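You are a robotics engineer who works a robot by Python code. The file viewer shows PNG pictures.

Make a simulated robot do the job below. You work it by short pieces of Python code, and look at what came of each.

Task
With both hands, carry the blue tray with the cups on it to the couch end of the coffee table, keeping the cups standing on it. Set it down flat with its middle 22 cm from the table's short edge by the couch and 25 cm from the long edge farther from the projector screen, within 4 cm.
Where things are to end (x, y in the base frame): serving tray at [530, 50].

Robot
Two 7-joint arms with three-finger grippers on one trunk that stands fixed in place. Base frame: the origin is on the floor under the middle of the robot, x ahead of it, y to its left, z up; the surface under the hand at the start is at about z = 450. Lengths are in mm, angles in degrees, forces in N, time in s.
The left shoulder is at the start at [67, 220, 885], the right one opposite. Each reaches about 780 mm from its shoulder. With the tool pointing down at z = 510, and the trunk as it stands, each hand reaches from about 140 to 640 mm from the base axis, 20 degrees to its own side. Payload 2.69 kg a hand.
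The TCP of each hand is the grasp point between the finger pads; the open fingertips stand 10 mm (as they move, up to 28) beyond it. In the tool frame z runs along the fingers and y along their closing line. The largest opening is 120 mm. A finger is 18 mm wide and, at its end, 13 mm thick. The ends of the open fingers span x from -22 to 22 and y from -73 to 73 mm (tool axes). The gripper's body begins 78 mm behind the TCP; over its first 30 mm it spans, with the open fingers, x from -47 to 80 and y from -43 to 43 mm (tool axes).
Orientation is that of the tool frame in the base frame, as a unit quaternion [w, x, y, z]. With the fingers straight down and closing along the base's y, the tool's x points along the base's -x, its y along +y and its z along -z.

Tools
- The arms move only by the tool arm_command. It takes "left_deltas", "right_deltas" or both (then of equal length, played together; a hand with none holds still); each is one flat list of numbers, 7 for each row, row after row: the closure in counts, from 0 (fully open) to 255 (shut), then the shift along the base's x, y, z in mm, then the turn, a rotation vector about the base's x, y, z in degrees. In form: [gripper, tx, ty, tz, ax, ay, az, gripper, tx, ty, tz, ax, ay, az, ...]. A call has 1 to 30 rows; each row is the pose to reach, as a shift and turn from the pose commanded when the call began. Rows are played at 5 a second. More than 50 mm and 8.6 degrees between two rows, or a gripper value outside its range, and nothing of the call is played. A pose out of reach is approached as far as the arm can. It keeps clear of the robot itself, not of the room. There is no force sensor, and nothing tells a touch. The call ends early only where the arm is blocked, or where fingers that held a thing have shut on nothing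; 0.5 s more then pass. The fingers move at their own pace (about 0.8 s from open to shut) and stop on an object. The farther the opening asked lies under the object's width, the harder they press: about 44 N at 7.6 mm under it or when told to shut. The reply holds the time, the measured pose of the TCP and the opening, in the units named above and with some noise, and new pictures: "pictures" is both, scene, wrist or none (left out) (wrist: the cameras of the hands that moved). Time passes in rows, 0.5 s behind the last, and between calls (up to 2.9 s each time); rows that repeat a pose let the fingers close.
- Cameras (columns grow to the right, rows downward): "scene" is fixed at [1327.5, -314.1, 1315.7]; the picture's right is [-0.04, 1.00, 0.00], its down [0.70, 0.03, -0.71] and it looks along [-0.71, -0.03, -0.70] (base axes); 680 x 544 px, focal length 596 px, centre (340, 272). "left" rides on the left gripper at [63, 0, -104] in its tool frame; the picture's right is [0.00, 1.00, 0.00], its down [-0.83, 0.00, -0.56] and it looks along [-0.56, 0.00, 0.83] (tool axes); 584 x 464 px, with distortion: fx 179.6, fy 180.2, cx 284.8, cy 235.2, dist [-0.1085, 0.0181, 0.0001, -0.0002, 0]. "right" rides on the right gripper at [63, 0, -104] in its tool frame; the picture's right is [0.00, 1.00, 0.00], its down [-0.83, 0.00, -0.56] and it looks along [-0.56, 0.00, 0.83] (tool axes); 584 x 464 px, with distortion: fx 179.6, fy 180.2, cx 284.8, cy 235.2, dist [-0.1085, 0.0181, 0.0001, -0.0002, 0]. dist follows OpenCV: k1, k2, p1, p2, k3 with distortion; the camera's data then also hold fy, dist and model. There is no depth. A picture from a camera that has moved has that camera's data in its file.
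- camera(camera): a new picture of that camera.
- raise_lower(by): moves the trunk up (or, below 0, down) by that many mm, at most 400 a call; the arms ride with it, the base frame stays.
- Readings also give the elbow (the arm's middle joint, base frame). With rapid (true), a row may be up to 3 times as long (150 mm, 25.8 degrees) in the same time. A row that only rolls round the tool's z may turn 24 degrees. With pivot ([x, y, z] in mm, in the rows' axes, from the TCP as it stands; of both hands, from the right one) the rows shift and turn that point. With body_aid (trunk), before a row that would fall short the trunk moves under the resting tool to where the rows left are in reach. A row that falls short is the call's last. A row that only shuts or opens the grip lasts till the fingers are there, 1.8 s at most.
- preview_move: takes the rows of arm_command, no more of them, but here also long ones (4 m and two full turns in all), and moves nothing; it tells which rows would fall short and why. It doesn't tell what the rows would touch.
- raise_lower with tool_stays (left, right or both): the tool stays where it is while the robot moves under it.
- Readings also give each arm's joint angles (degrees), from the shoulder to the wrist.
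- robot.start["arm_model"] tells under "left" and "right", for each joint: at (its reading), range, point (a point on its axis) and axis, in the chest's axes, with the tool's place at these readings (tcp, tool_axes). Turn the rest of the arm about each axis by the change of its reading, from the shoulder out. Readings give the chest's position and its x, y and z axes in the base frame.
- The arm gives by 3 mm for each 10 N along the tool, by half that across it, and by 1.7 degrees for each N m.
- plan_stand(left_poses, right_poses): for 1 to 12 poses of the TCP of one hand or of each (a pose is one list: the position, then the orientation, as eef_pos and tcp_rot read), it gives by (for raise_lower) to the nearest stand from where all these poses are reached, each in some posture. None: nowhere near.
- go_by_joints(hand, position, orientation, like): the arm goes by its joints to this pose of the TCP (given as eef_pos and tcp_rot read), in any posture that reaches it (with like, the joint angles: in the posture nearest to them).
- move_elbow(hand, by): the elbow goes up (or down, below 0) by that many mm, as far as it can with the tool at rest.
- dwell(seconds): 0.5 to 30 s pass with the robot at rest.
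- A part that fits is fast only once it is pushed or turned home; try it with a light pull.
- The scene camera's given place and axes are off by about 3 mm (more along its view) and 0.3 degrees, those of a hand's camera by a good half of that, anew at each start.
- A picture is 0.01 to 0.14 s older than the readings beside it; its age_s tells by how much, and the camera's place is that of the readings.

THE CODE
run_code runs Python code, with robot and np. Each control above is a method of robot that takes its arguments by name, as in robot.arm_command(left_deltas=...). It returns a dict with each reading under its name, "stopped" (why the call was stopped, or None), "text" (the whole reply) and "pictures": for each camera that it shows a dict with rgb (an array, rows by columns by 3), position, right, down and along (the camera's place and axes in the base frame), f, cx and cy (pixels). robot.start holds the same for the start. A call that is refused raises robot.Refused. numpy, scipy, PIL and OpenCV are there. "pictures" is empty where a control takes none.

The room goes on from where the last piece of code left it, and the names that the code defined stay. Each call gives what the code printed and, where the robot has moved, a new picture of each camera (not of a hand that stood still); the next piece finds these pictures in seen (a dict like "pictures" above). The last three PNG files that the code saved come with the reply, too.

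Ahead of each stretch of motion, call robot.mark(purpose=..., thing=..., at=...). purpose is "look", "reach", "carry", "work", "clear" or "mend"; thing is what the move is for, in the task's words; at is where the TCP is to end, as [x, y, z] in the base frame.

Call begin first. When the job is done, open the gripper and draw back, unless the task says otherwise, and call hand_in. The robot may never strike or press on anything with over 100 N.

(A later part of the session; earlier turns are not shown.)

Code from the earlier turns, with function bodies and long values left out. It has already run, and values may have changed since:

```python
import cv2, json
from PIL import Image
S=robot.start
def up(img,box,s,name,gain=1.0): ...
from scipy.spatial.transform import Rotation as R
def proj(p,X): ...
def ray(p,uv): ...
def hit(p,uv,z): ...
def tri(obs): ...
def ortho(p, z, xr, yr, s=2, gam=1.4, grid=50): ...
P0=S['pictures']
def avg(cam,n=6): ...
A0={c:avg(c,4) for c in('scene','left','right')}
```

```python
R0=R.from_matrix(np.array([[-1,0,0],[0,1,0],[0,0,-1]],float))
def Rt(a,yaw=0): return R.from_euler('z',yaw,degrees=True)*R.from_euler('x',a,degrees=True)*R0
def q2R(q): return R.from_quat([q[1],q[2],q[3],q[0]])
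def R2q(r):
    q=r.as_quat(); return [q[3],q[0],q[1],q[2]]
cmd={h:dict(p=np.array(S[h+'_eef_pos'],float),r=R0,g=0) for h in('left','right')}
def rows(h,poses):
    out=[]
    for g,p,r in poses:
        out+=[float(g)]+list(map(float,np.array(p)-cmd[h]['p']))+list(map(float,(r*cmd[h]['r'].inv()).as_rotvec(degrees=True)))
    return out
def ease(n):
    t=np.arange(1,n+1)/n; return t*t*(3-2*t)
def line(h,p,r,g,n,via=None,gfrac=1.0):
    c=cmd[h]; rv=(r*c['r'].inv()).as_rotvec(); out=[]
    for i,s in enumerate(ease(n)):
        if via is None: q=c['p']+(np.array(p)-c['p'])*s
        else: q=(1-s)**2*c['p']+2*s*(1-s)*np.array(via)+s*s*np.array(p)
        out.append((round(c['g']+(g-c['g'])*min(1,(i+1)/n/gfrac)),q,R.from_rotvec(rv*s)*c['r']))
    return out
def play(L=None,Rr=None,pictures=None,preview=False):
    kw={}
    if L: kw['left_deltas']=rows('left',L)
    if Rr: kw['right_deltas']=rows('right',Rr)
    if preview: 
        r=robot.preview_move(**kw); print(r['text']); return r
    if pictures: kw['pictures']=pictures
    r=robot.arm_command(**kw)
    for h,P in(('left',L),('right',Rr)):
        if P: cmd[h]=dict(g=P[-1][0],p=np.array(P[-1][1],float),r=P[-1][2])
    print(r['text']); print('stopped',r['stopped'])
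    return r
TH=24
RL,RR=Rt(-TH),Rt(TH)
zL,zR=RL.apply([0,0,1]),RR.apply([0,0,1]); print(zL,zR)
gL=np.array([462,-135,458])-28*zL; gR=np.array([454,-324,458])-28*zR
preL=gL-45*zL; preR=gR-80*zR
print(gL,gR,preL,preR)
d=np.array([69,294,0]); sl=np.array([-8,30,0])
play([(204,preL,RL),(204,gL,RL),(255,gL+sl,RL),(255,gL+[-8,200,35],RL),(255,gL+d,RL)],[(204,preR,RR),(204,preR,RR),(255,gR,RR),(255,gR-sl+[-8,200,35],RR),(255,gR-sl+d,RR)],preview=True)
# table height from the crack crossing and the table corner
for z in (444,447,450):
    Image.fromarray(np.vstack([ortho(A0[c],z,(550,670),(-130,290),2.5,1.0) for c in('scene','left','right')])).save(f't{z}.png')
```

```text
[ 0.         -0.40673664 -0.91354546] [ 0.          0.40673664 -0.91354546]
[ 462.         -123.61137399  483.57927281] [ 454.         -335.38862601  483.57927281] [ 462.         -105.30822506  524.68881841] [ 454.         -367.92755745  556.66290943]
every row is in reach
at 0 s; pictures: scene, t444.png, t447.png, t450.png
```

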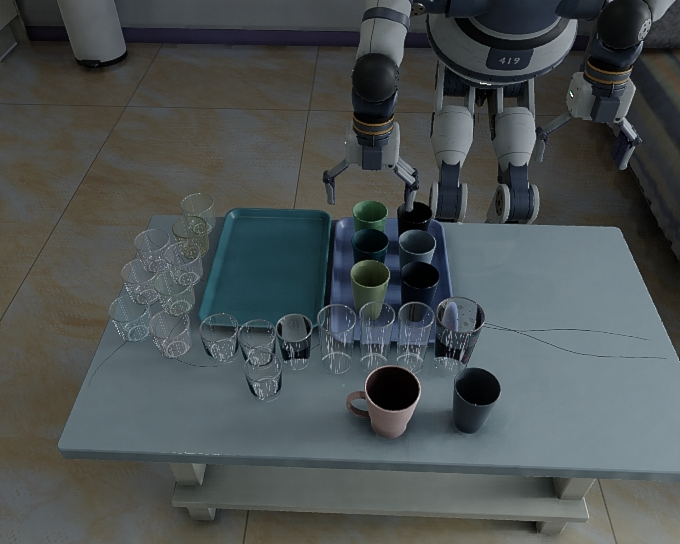

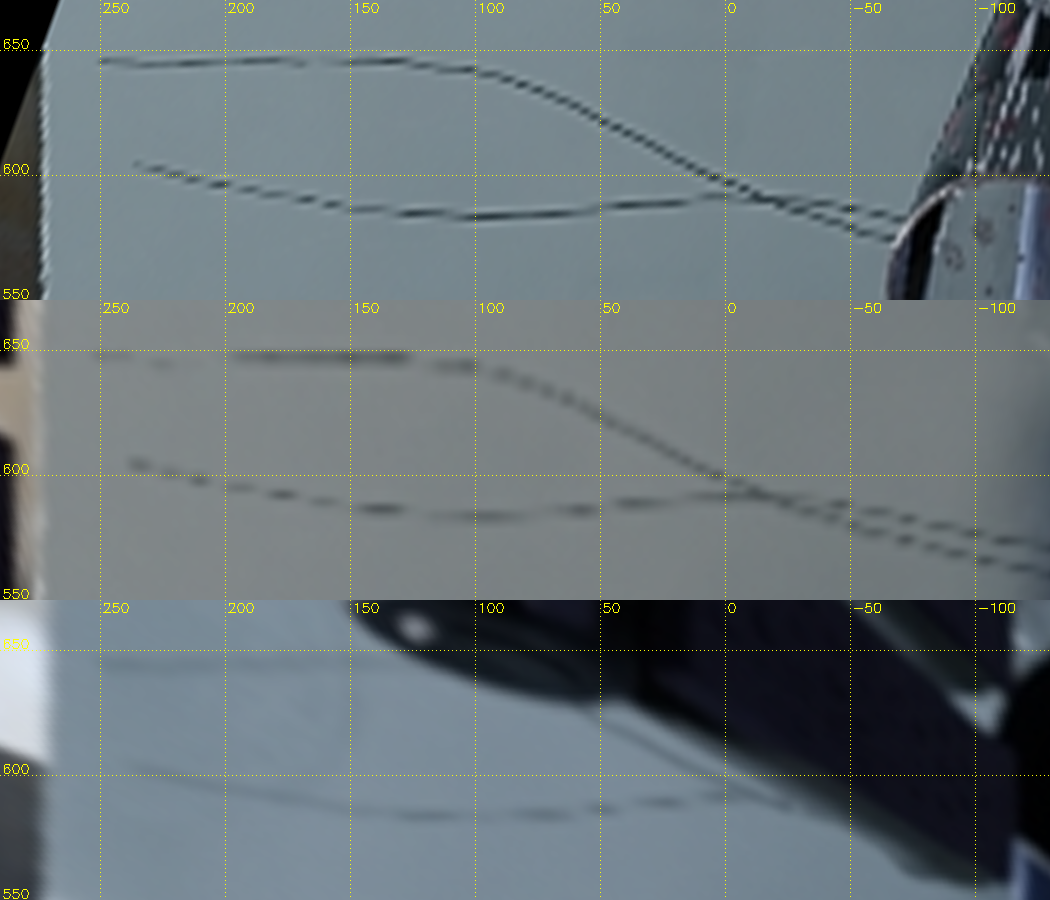

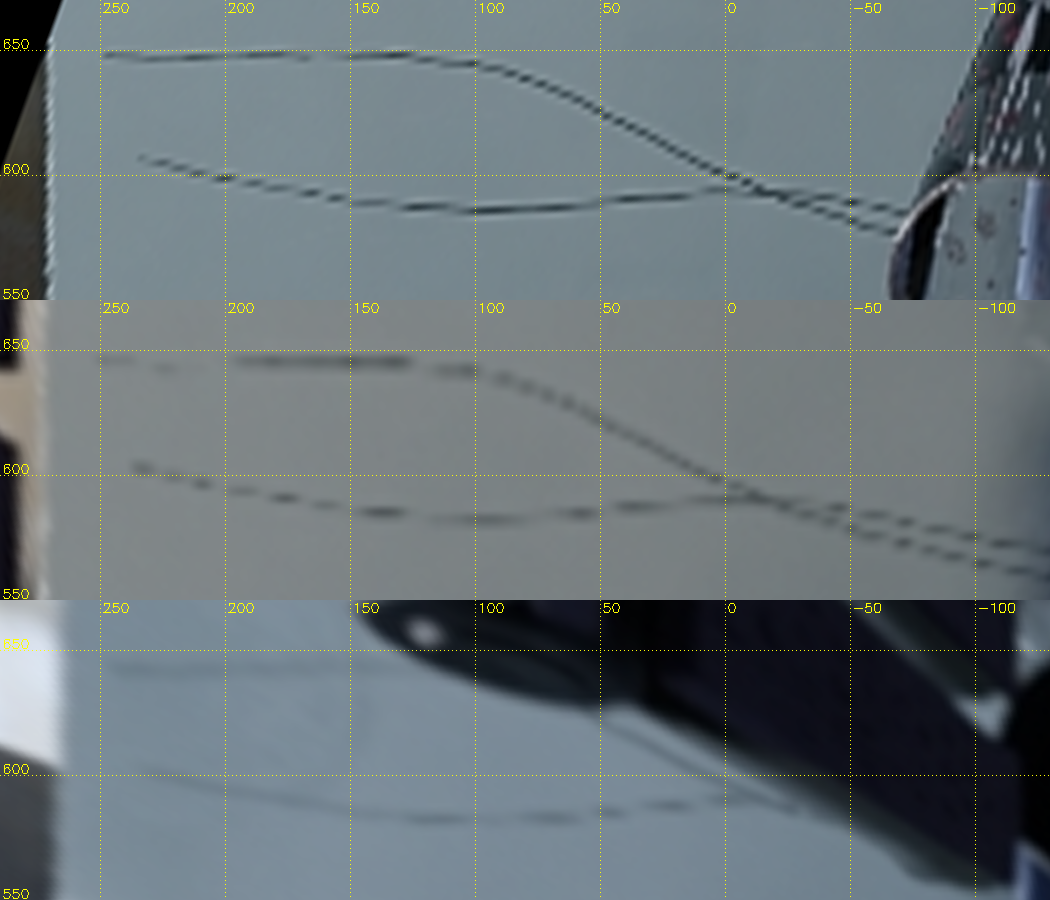

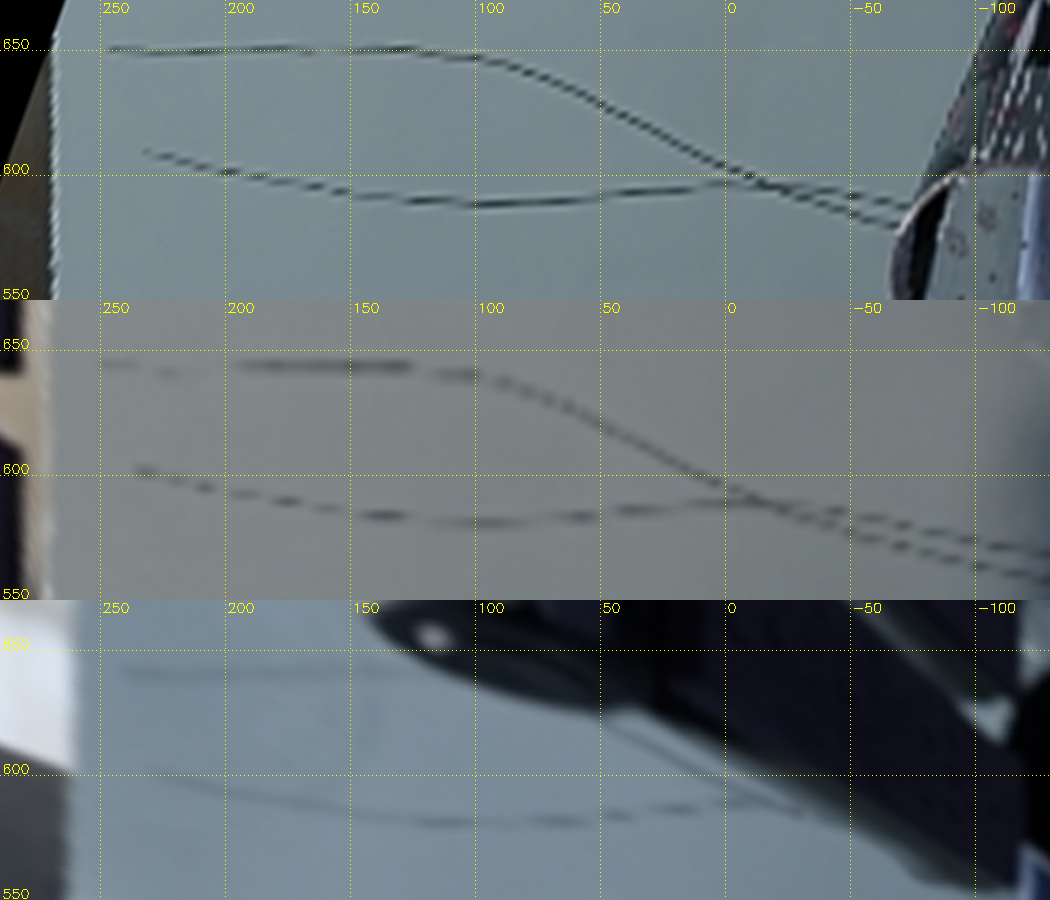

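```python
preR=gR-95*zR
robot.mark(purpose='reach',thing='blue tray',at=[round(v,1) for v in gL])
L=line('left',preL,RL,204,12,via=preL-130*zL,gfrac=0.55)
Rr=line('right',preR,RR,204,12,via=[462,-385,660],gfrac=0.55)
r1=play(L,Rr,pictures='both')
```

```text
clock: 2.8
left_eef_pos: [461.9, -105.6, 525.0]
left_tcp_rot: [0.001, -0.001, 0.978, -0.207]
left_finger_gap: 24.2
left_joint angles: [129.6, -7.0, 43.4, 71.9, -44.1, -27.8, 50.3]
left_elbow: [354.2, 165.6, 894.5]
right_eef_pos: [454.4, -374.1, 571.2]
right_tcp_rot: [-0.001, 0.001, 0.978, 0.207]
right_finger_gap: 24.3
right_joint angles: [152.4, 39.2, -1.5, 77.8, 4.2, -49.1, -37.2]
right_elbow: [279.3, -407.2, 967.9]
left joints allow a turn about the tool's z of: [230.0, -140.0]
right joints allow a turn about the tool's z of: [240.0, -160.0]
trunk travel left (down, up): [-255.0, 183.0]
chest position: [50.2, 0.4, 897.4]
chest axes: [[0.8323, -0.0001, -0.5544], [0.0, 1.0, -0.0001], [0.5544, 0.0001, 0.8323]]
stopped None
at 3 s; pictures: scene, right, left
```

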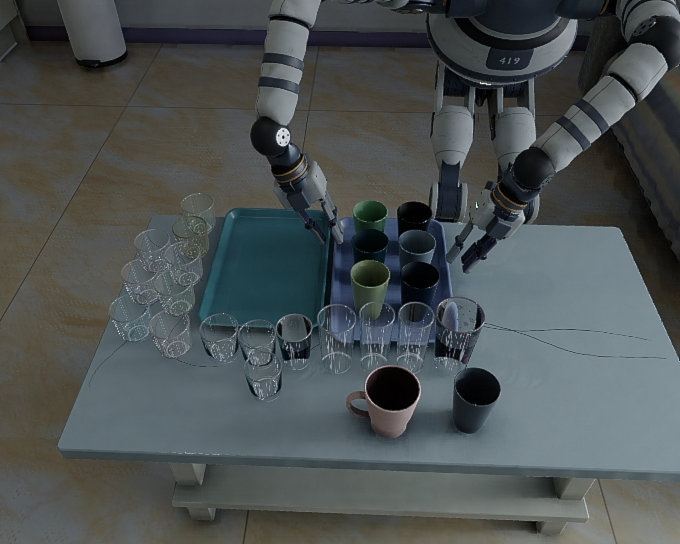

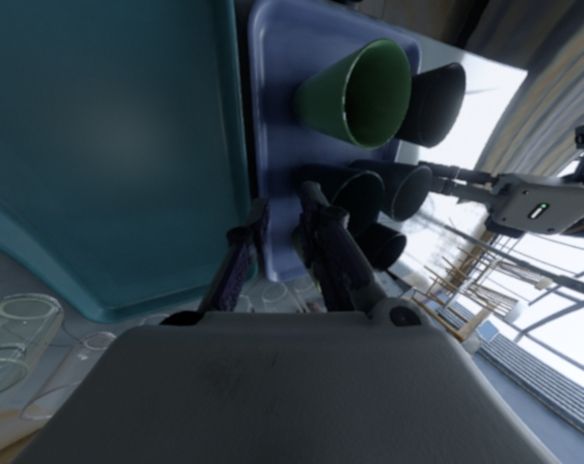

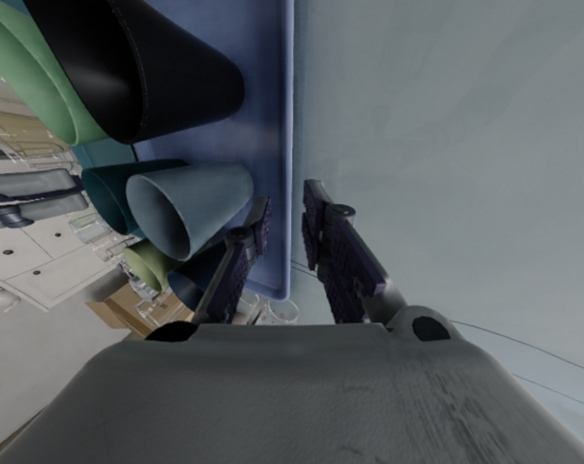

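```python
A1={c:avg(c,4) for c in('scene','left','right')}
for c in('left','right'): print({k:np.round(A1[c][k],4) for k in('position','right','down','along')})
up(A1['left']['rgb'],(220,110,360,320),6,'a.png',1.6)
up(A1['right']['rgb'],(200,0,450,310),4,'b.png',1.8)
up(A1['scene']['rgb'],(420,190,530,300),9,'c.png',1.6)
```

```text
{'position': array([398.9, -61.7, 618.3]), 'right': array([ 0.0038,  0.9141, -0.4054]), 'down': array([0.8302, 0.2232, 0.5109]), 'along': array([ 0.5575, -0.3385, -0.758 ])}
{'position': array([ 390.4, -416.3,  665.1]), 'right': array([-0.0021,  0.914 ,  0.4057]), 'down': array([ 0.8332, -0.2228,  0.5061]), 'along': array([ 0.553 ,  0.3391, -0.7611])}
at 3 s; pictures: a.png, b.png, c.png
```

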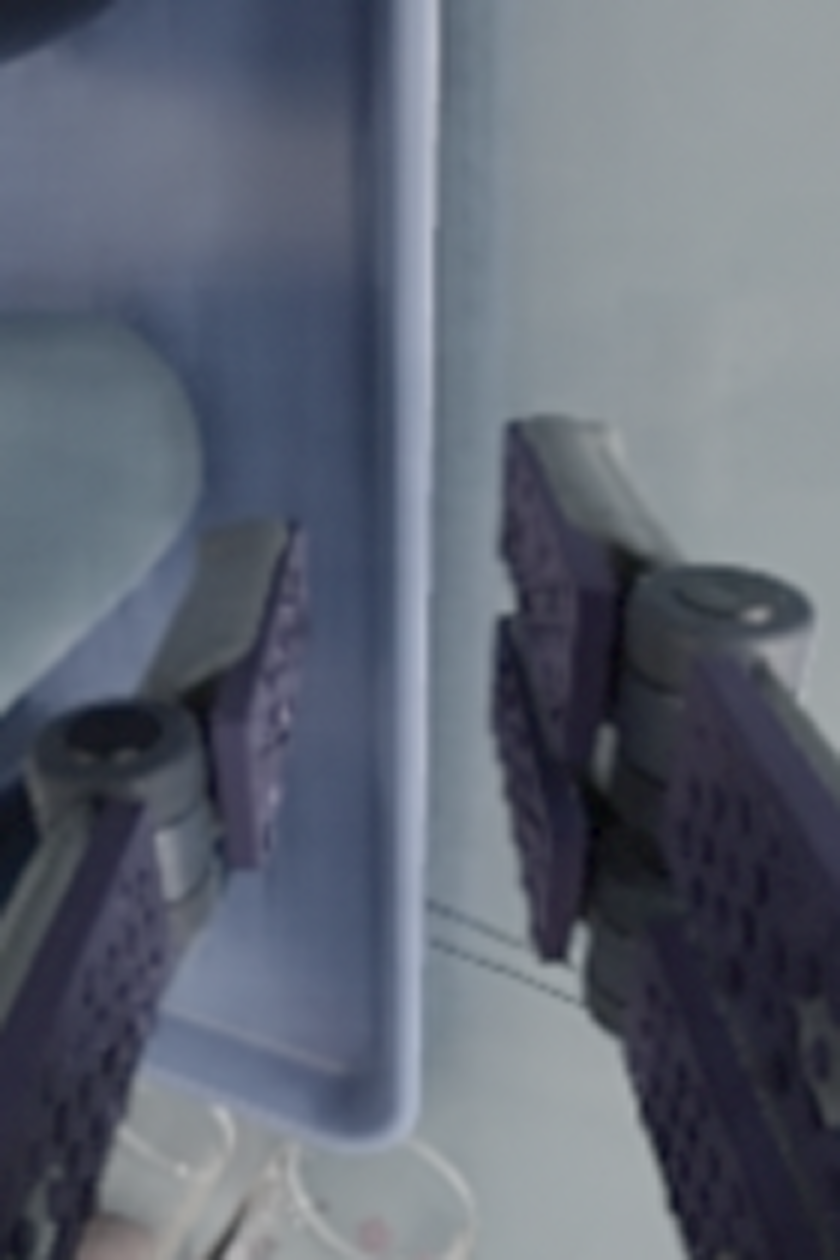

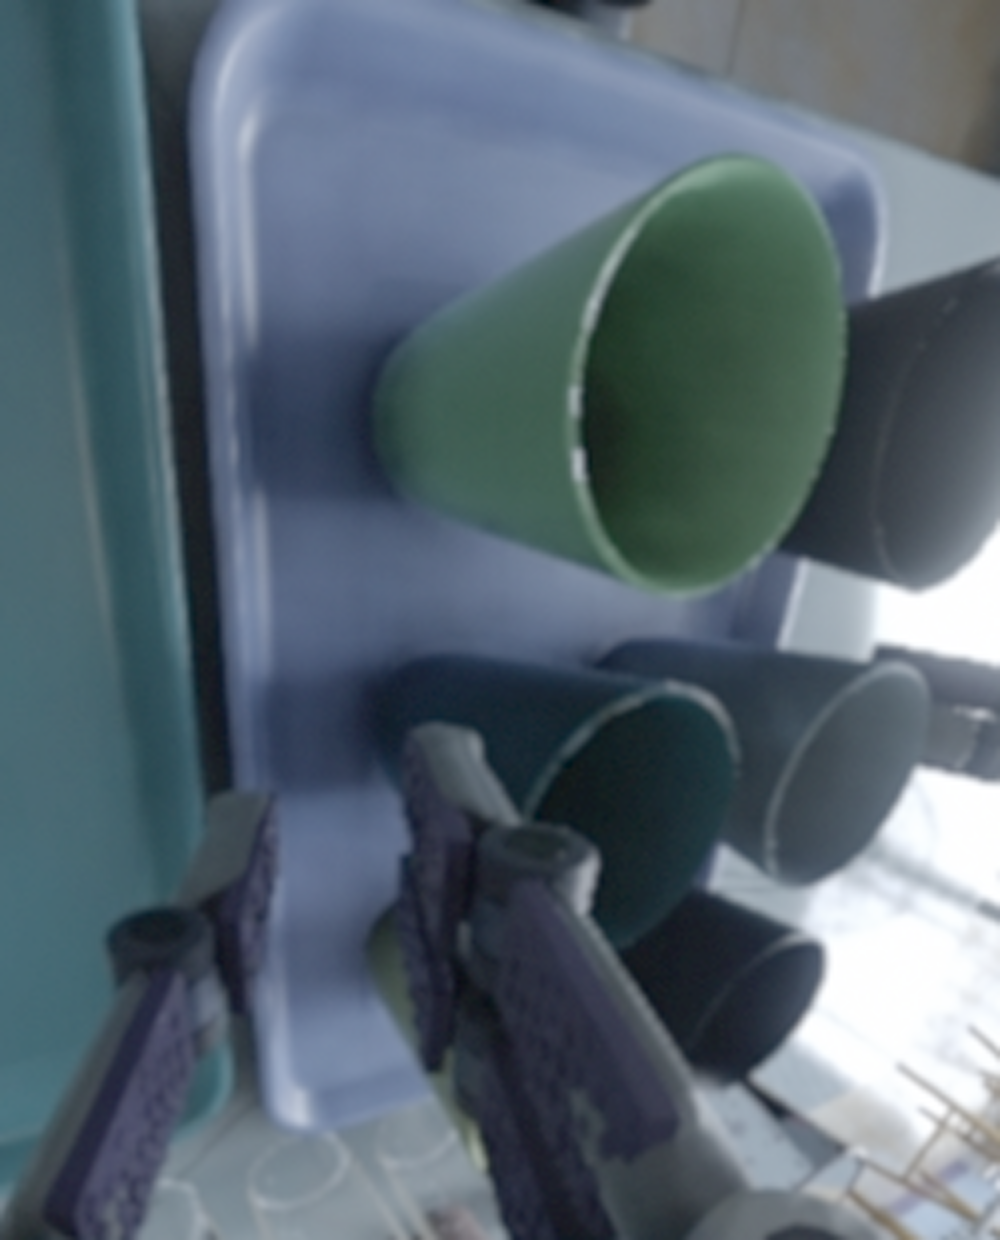

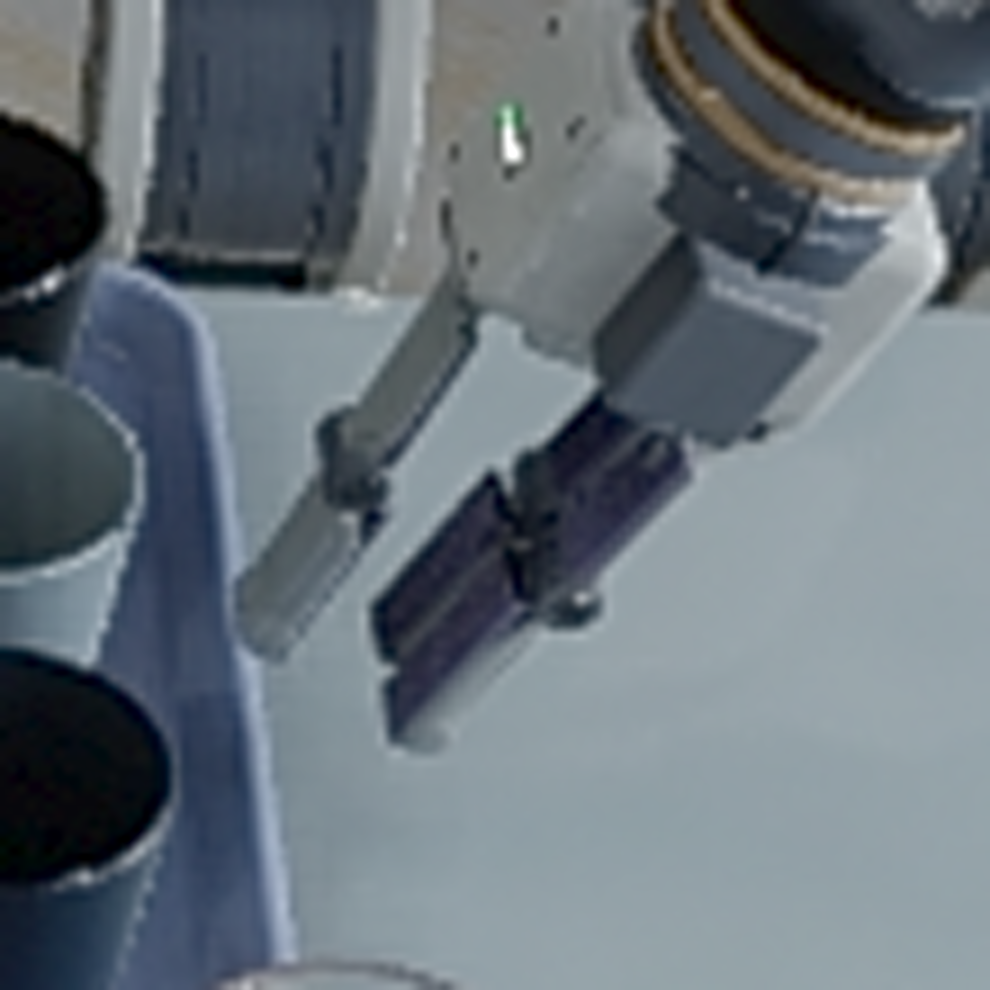

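```python
def toolcam(p,pos,rot):
    Ri=q2R(rot).inv(); q=dict(p); q['position']=Ri.apply(np.array(p['position'])-pos)
    for k in('right','down','along'): q[k]=Ri.apply(p[k])
    return q
tl=toolcam(A1['left'],r1['left_eef_pos'],r1['left_tcp_rot']); print(tl['position'])
def hitx(p,uv,x):
    o,d=ray(p,uv); return o+d*(x-o[0])/d[0]
Z=lambda u,v:(220+u/6-.5,110+v/6-.5)
for uv,x in(((508,423),22),((612,425),22),((300,520),9),((200,530),9),((493,715),-22),((502,555),4),((498,615),-4)):
    print(x,hitx(tl,Z(*uv),x).round(1))
ts=toolcam(A1['scene'],r1['left_eef_pos'],r1['left_tcp_rot'])
Zs=lambda u,v:(420+u/9-.5,190+v/9-.5)
print(tri([(tl,Z(508,423)),(ts,Zs(370,608))]),tri([(tl,Z(493,715)),(ts,Zs(388,742))]))
# y-z rays of the left rim's features at x=420
def prof(p,x,z,y0,y1):
    ys=np.arange(y0,y1,0.25); 
    X=np.stack([np.stack([np.full_like(ys,xx),ys,np.full_like(ys,z)],-1) for xx in np.arange(x-6,x+6.1,1)])
    uv=proj(p,X).astype(np.float32); im=cv2.remap(p['rgb'].astype(np.float32),uv[...,0],uv[...,1],cv2.INTER_CUBIC).mean(0)
    return ys,im
import matplotlib; matplotlib.use('Agg'); import matplotlib.pyplot as plt
fig,ax=plt.subplots(4,2,figsize=(14,11))
for i,(p,n) in enumerate(((A0['left'],'L0'),(A1['left'],'L1'),(A0['right'],'R0'),(A1['right'],'R1'))):
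    for j,(y0,y1) in enumerate(((-175,-110),(-400,-320))):
        ys,im=prof(p,420,467,y0,y1)
        for k,c in enumerate('rgb'): ax[i,j].plot(ys,im[:,k],c)
        ax[i,j].set_title(n); ax[i,j].grid()
plt.tight_layout(); plt.savefig('a.png',dpi=80)
```

```text
[  62.75167126    2.43072873 -103.23477763]
22 [22.  17.1 33.8]
22 [22.  30.4 33.2]
9 [  9.  -10.2  33.7]
9 [  9.  -23.2  30.5]
-22 [-22.   17.1  34. ]
4 [ 4.  17.1 33.3]
-4 [-4.  16.7 31.1]
(array([22.49319286, 16.50628666, 32.93162272]), [array([-0.6, -0.3]), array([0.2, 0.1])]) (array([-20.80848789,  16.11438071,  32.8519744 ]), [array([-0.9, -0.4]), array([0.4, 0.2])])
Traceback (most recent call last):
  File "code8", line 21, in <module>
    import matplotlib; matplotlib.use('Agg'); import matplotlib.pyplot as plt
    ^^^^^^^^^^^^^^^^^
ModuleNotFoundError: No module named 'matplotlib'
at 3 s; pictures: none, as the robot has not moved
```

```python
c=robot.camera(camera='left'); print(c['text']); print({k:v for k,v in c['pictures']['left'].items() if k!='rgb'})
print({k:v for k,v in r1['pictures']['left'].items() if k!='rgb'})
up(A0['left']['rgb'],(150,170,450,310),4,'a.png',1.4)
def plot(curves,name,W=700,H=260):
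    tiles=[]
    for title,ys,im in curves:
        t=np.full((H,W,3),255,np.uint8)
        for y in range(int(np.ceil(ys[0]/5))*5,int(ys[-1]),5):
            u=int((y-ys[0])/(ys[-1]-ys[0])*W); t[:,u]=220; cv2.putText(t,str(y),(u-14,H-4),0,0.35,(0,0,0),1)
        m=im.max()
        for k,col in enumerate(((255,0,0),(0,160,0),(0,0,255))):
            pts=np.stack([np.linspace(0,W,len(ys)),H-20-im[:,k]/m*(H-60)],-1).astype(np.int32); cv2.polylines(t,[pts],False,col,1)
        t[:24]=cv2.resize((255*(np.clip(im,0,255)[None]/255)**0.6).astype(np.uint8),(W,24))
        cv2.putText(t,title,(4,42),0,0.5,(0,0,0),1); tiles.append(t)
    Image.fromarray(np.vstack([np.hstack(tiles[i:i+2]) for i in range(0,len(tiles),2)])).save(name)
cs=[]
for p,n in((A0['left'],'L0'),(A1['left'],'L1'),(A0['right'],'R0'),(A1['right'],'R1')):
    for y0,y1 in((-175,-110),(-395,-330)): cs.append((n,*prof(p,416,467,y0,y1)))
plot(cs,'b.png')
```

```text
taken
{'position': array([398.9, -61.7, 618.3]), 'right': array([ 0.0038,  0.9141, -0.4054]), 'down': array([0.8302, 0.2232, 0.5109]), 'along': array([ 0.5575, -0.3385, -0.758 ]), 'f': 179.6, 'cx': 284.8, 'cy': 235.2, 'fy': 180.2, 'dist': array([-1.085e-01,  1.810e-02,  1.000e-04, -2.000e-04,  0.000e+00]), 'model': 'radial', 'age_s': 0.039}
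{'position': array([398.9, -61.7, 618.3]), 'right': array([ 0.0038,  0.9141, -0.4054]), 'down': array([0.8302, 0.2232, 0.5109]), 'along': array([ 0.5575, -0.3385, -0.758 ]), 'f': 179.6, 'cx': 284.8, 'cy': 235.2, 'fy': 180.2, 'dist': array([-1.085e-01,  1.810e-02,  1.000e-04, -2.000e-04,  0.000e+00]), 'model': 'radial', 'age_s': 0.039}
at 3 s; pictures: a.png, b.png
```

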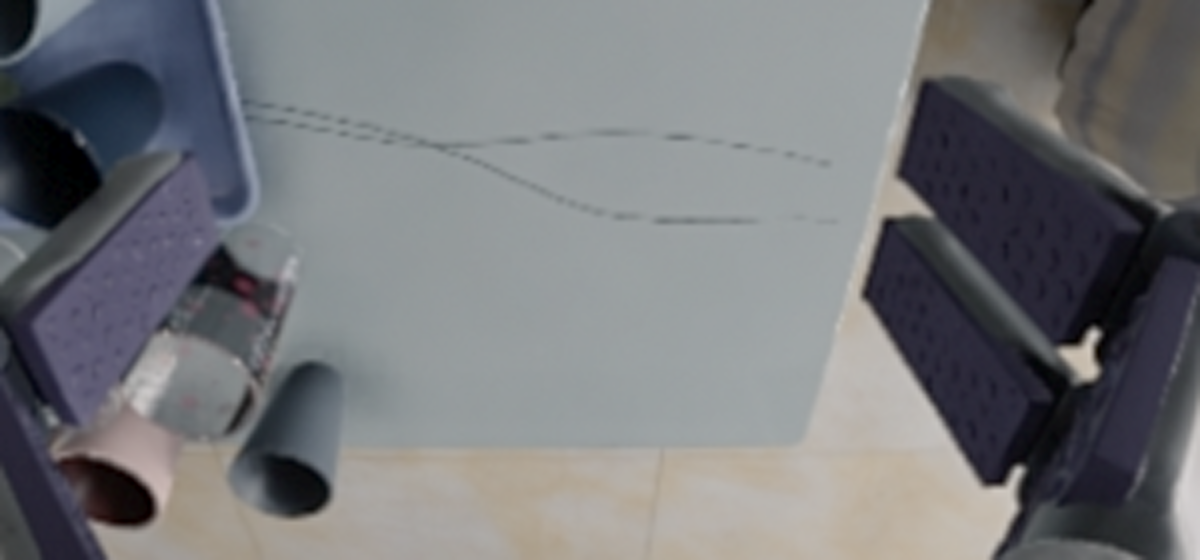

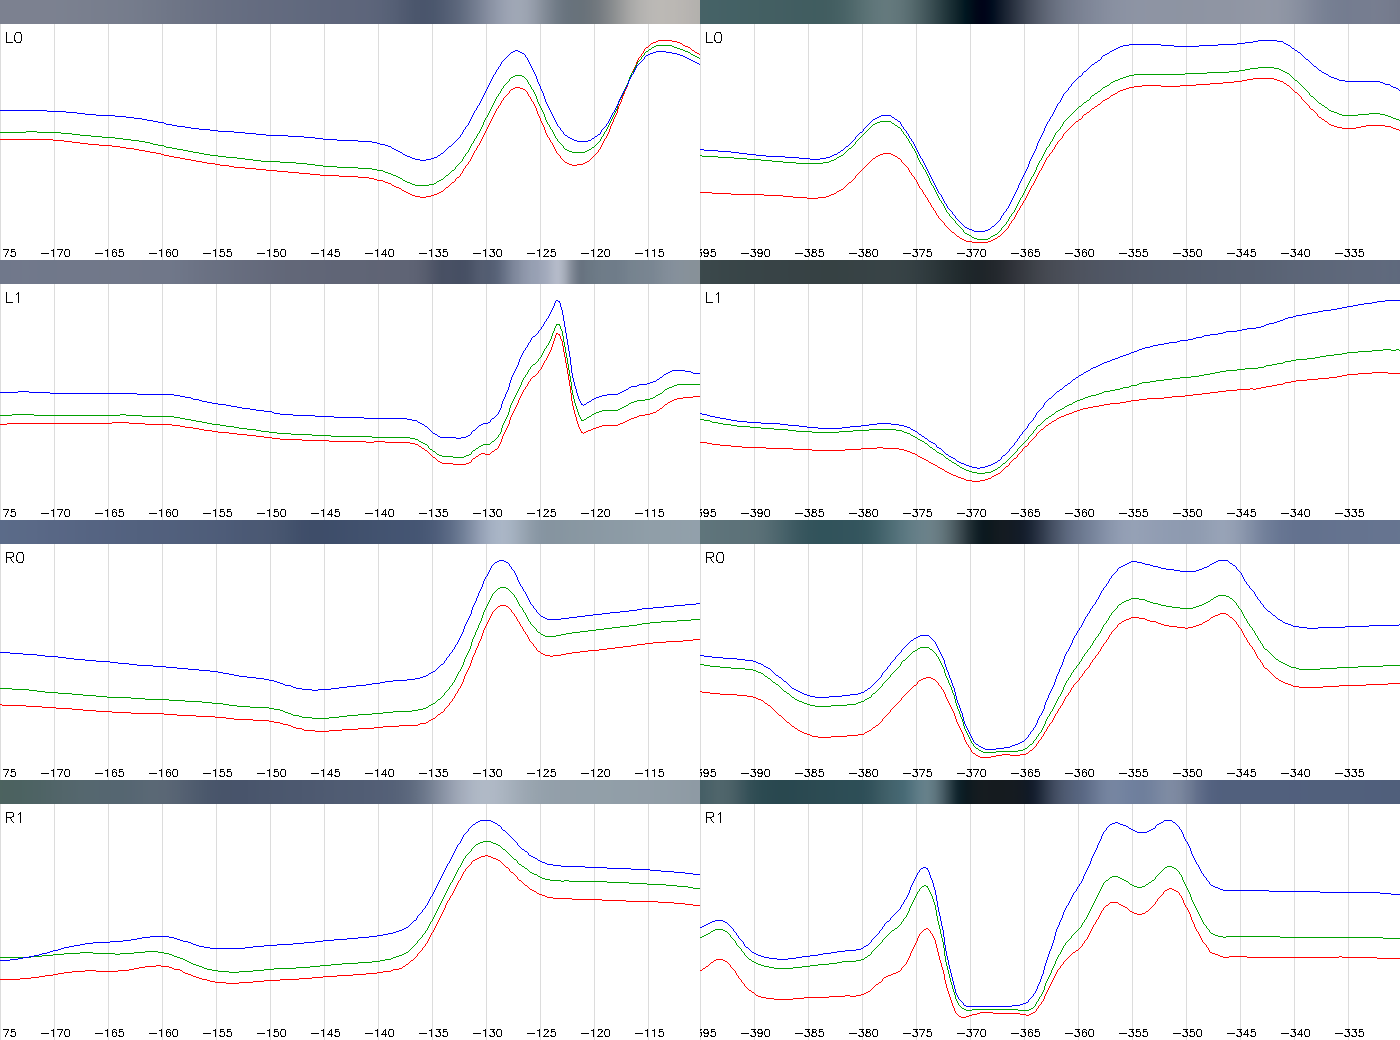

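```python
from scipy.optimize import least_squares
t0=toolcam(A0['left'],S['left_eef_pos'],S['left_tcp_rot']); print(t0['position'],t0['along'],tl['along'])
Z0=lambda u,v:(150+u/4-.5,170+v/4-.5)
o0=[((22,60),Z0(923,80)),((4,60),Z0(898,176)),((-4,60),Z0(886,221)),((-22,60),Z0(863,293)),((9,-60),Z0(193,155)),((-9,-60),Z0(222,238))]
o1=[((22,12.1),Z(508,423)),((9,-12.1),Z(302,520)),((-22,12.1),Z(493,715)),((4,12.1),Z(502,555)),((-4,12.1),Z(498,615))]
for (x,y),uv in o0: print(x,y,hitx(t0,uv,x).round(1))
def f(v,free):
    c=dict(t0); c['position']=t0['position']+v[:3]; r=R.from_rotvec(v[3:6],degrees=True)
    for k in('right','down','along'): c[k]=r.apply(t0[k])
    e=[proj(c,[x,y+np.sign(y)*v[8],v[7]])-uv for (x,y),uv in o0]+[proj(c,[x,y+np.sign(y)*v[8],v[6]])-uv for (x,y),uv in o1]
    return np.r_[np.ravel(e)/0.6,v[:3]/2,v[3:6]/0.25,(v[7]-10)/free,v[8]/1.0]
for free in(0.3,10):
    s=least_squares(f,np.r_[np.zeros(6),28,10,0],args=(free,)); print(s.x.round(2),s.cost)
```

```text
[  62.79014842    0.72579015 -104.32579015] [-0.55422978 -0.00391013  0.83231013] [-0.55552538 -0.0032176   0.83146479]
22 60 [22.  67.  13.5]
4 60 [ 4.  66.4 12.2]
-4 60 [-4.  65.   9.4]
-22 60 [-22.   65.6  11.2]
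9 -60 [  9.  -63.1  12.5]
-9 -60 [ -9.  -62.3  12.9]
[-2.54 -1.47  3.45  0.17 -0.09 -0.09 30.14  9.92  1.11] 16.323995156068563
[-2.55 -1.49  0.15  0.16 -0.15 -0.09 26.39  6.28  1.  ] 14.722791285627016
at 3 s; pictures: none, as the robot has not moved
```

```python
gL=np.array([462,-135.8,453.7])-29*zL; print(gL)
robot.mark(purpose='reach',thing='blue tray',at=[round(v,1) for v in gL])
r2=play(line('left',gL,RL,219,5,gfrac=0.2),None,pictures='both')
up(r2['pictures']['left']['rgb'],(200,100,380,320),5,'a.png',1.6)
up(r2['pictures']['scene']['rgb'],(400,210,510,320),8,'c.png',1.6)
```

```text
[ 462.         -124.00463735  480.19281827]
clock: 4.3
left_eef_pos: [462.5, -124.1, 483.0]
left_tcp_rot: [0.0, -0.001, 0.979, -0.205]
left_finger_gap: 17.5
left_joint angles: [121.1, -11.6, 42.7, 60.7, -43.7, -29.2, 47.0]
left_elbow: [345.7, 143.6, 851.2]
right_eef_pos: [454.1, -373.9, 571.6]
right_tcp_rot: [0.0, 0.001, 0.979, 0.206]
right_finger_gap: 24.3
right_joint angles: [152.4, 39.2, -1.5, 77.9, 4.2, -49.0, -37.2]
right_elbow: [279.3, -407.2, 967.9]
left joints allow a turn about the tool's z of: [230.0, -120.0]
trunk travel left (down, up): [-255.0, 183.0]
chest position: [50.3, -0.6, 895.1]
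chest axes: [[0.8327, -0.0002, -0.5537], [0.0, 1.0, -0.0003], [0.5537, 0.0002, 0.8327]]
stopped None
at 4 s; pictures: scene, left, a.png, c.png
```

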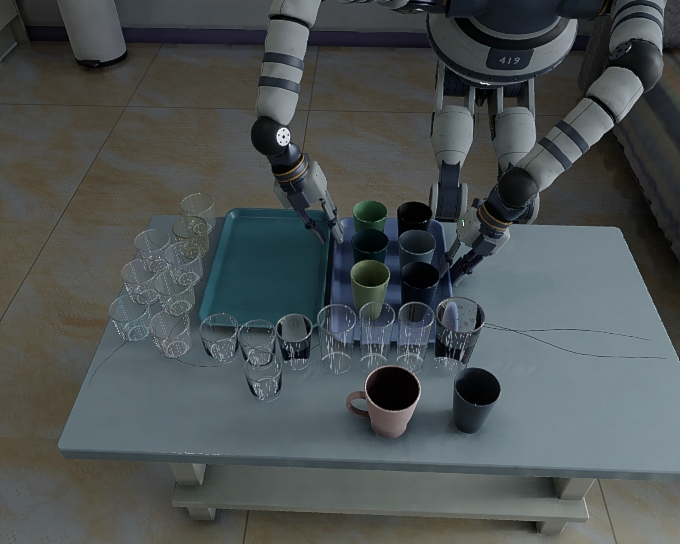

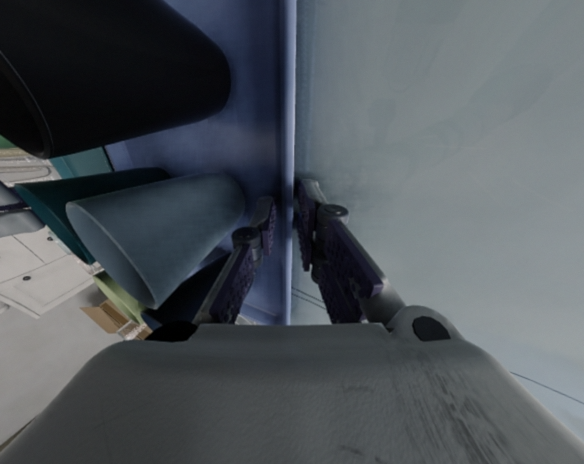

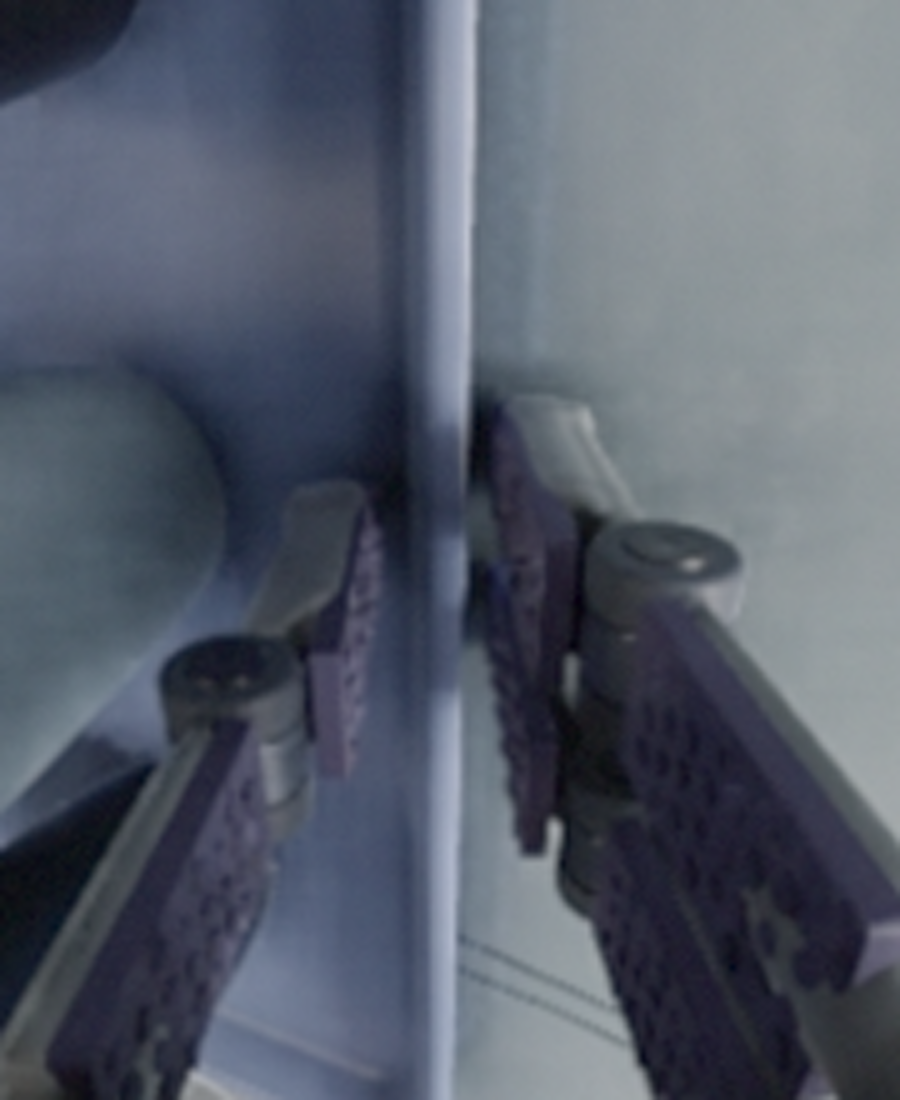

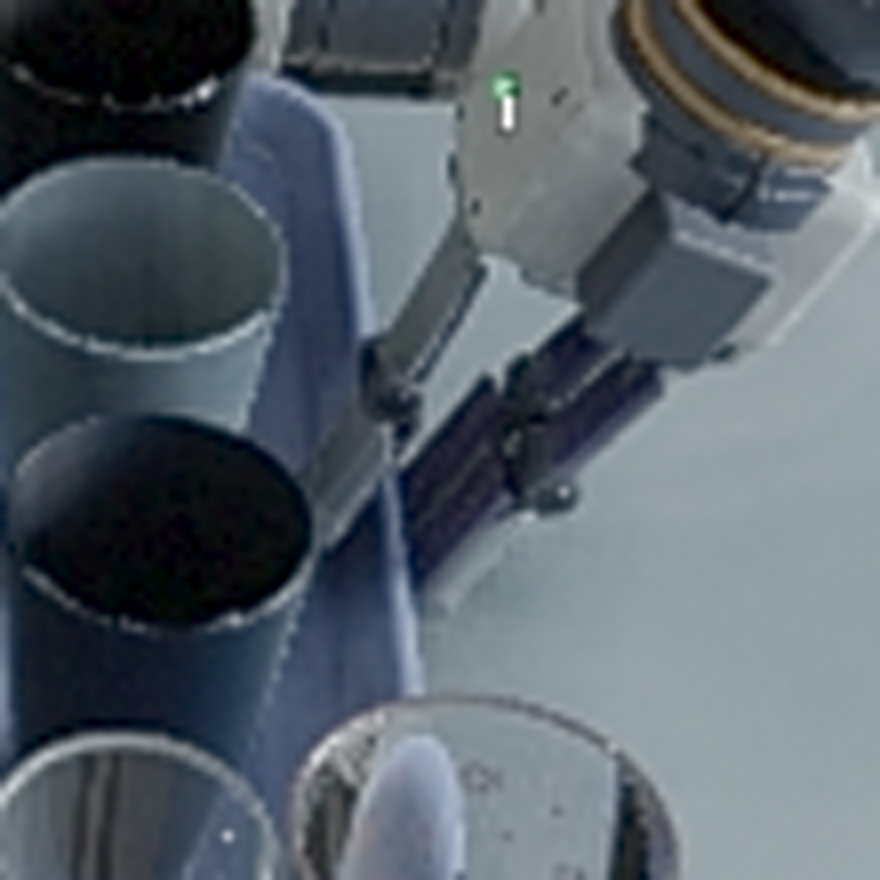

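```python
gL=gL+[0,0.3,1.0]
r3=play([(255,gL,RL)]*3,None,pictures='both')
up(r3['pictures']['left']['rgb'],(200,100,380,320),5,'a.png',1.6)
up(r3['pictures']['scene']['rgb'],(280,170,520,400),4,'c.png',1.6)
```

```text
clock: 5.0
left_eef_pos: [462.7, -123.1, 480.6]
left_tcp_rot: [-0.001, 0.0, 0.977, -0.212]
left_finger_gap: 8.5
left_joint angles: [120.6, -10.9, 43.1, 61.0, -43.7, -28.4, 46.3]
left_elbow: [343.8, 145.1, 849.8]
right_eef_pos: [454.3, -374.0, 571.4]
right_tcp_rot: [-0.001, 0.001, 0.979, 0.206]
right_finger_gap: 24.3
right_joint angles: [152.5, 39.2, -1.6, 77.9, 4.2, -49.0, -37.2]
right_elbow: [279.3, -407.2, 967.9]
left joints allow a turn about the tool's z of: [230.0, -120.0]
trunk travel left (down, up): [-255.0, 183.0]
chest position: [50.8, -0.7, 895.0]
chest axes: [[0.8324, -0.0001, -0.5542], [0.0, 1.0, -0.0002], [0.5542, 0.0001, 0.8324]]
stopped None
at 5 s; pictures: scene, left, a.png, c.png
```

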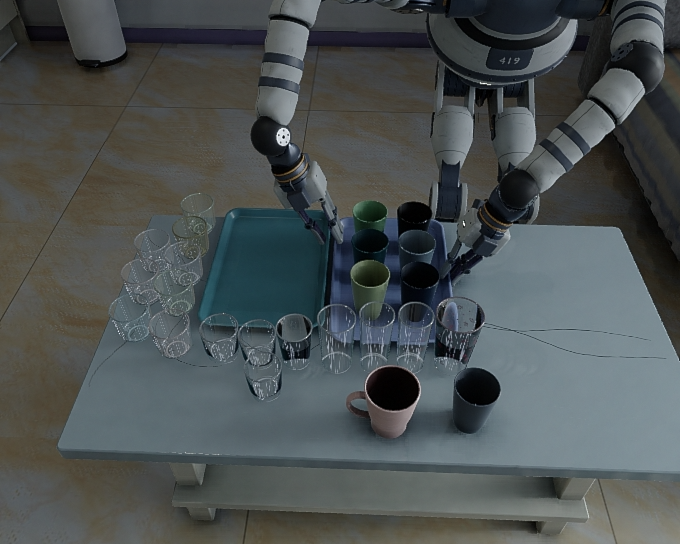

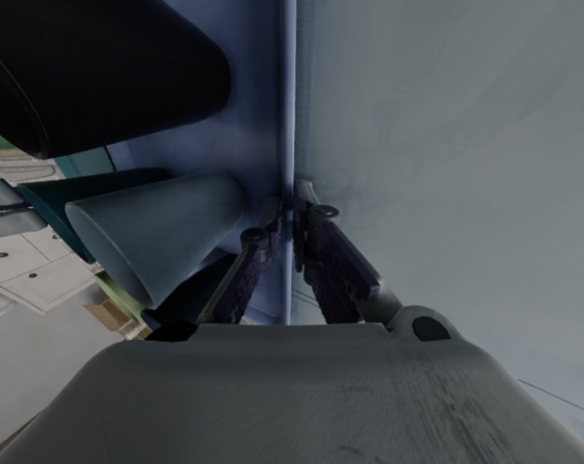

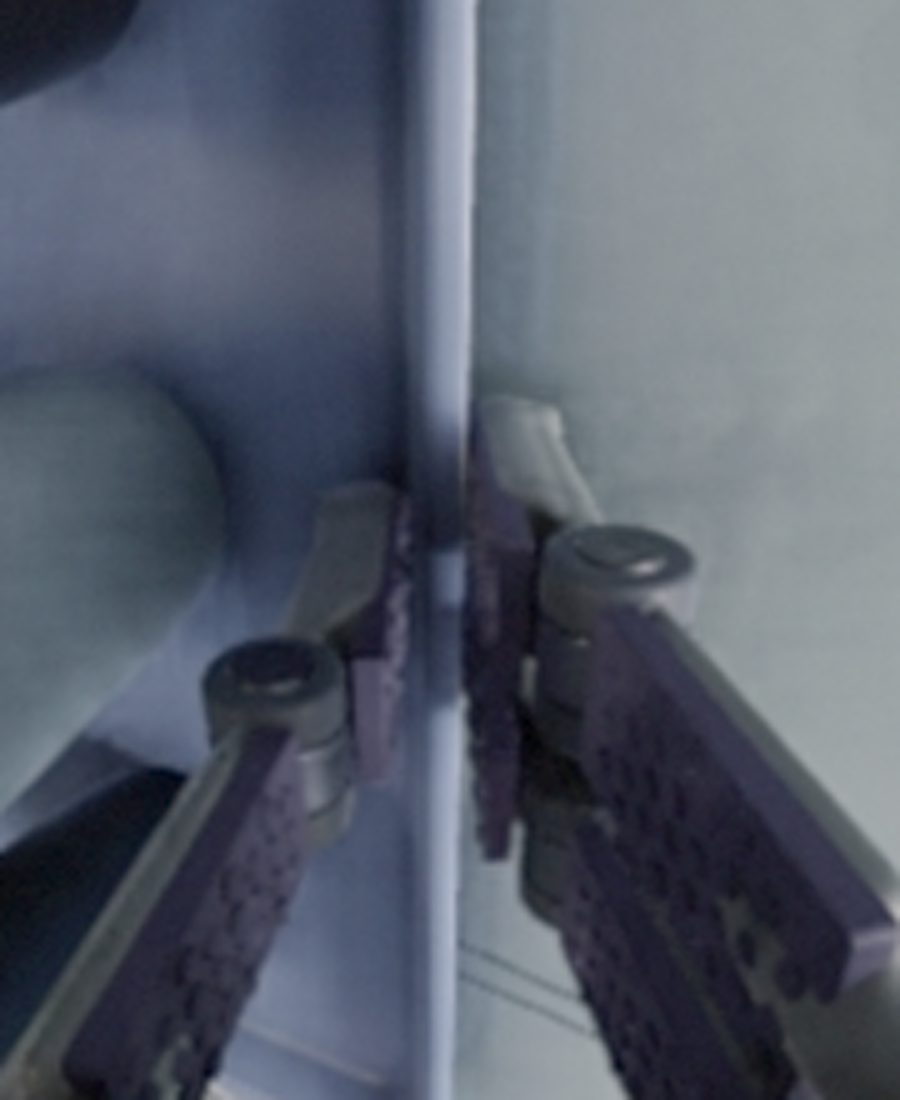

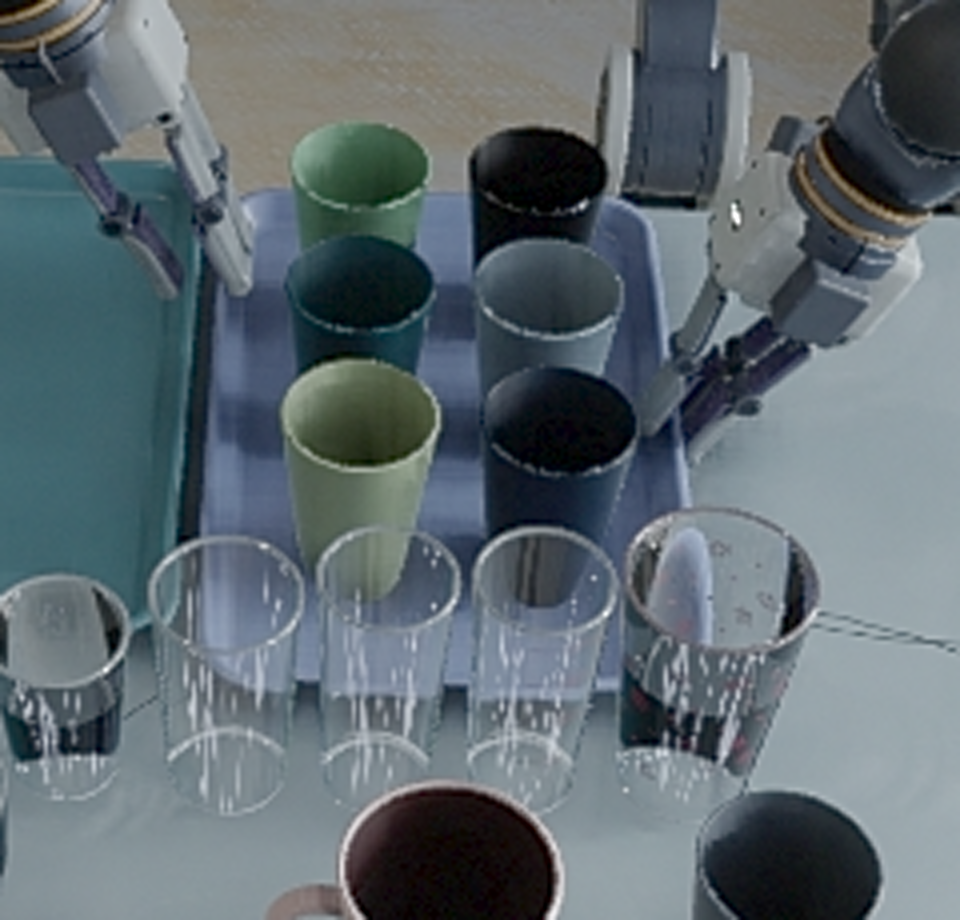

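```python
gL2=gL+[-8,24,0]
gR=np.array([454.5,-327.7,455])-29*zR
robot.mark(purpose='work',thing='blue tray',at=[round(v,1) for v in gL2])
L=line('left',gL2,RL,255,7); Rr=line('right',gR-32*zR,RR,219,7)
r4=play(L,Rr,pictures='both')
up(r4['pictures']['right']['rgb'],(200,100,380,320),5,'a.png',1.8)
up(r4['pictures']['scene']['rgb'],(280,170,520,400),4,'c.png',1.6)
```

```text
clock: 7.0
left_eef_pos: [454.6, -100.7, 481.8]
left_tcp_rot: [0.0, -0.004, 0.976, -0.218]
left_finger_gap: 8.0
left_joint angles: [123.6, -7.0, 41.1, 69.5, -44.3, -23.3, 47.6]
left_elbow: [355.4, 165.1, 864.2]
right_eef_pos: [454.0, -352.3, 512.1]
right_tcp_rot: [0.0, -0.001, 0.978, 0.207]
right_finger_gap: 17.1
right_joint angles: [141.0, 38.4, 4.8, 75.2, 6.3, -42.8, -39.2]
right_elbow: [294.1, -397.2, 927.5]
left joints allow a turn about the tool's z of: [230.0, -150.0]
right joints allow a turn about the tool's z of: [240.0, -160.0]
trunk travel left (down, up): [-255.0, 183.0]
chest position: [50.5, 0.0, 896.9]
chest axes: [[0.8323, 0.0, -0.5544], [0.0, 1.0, -0.0001], [0.5544, 0.0001, 0.8323]]
stopped None
at 7 s; pictures: scene, right, left, a.png, c.png
```

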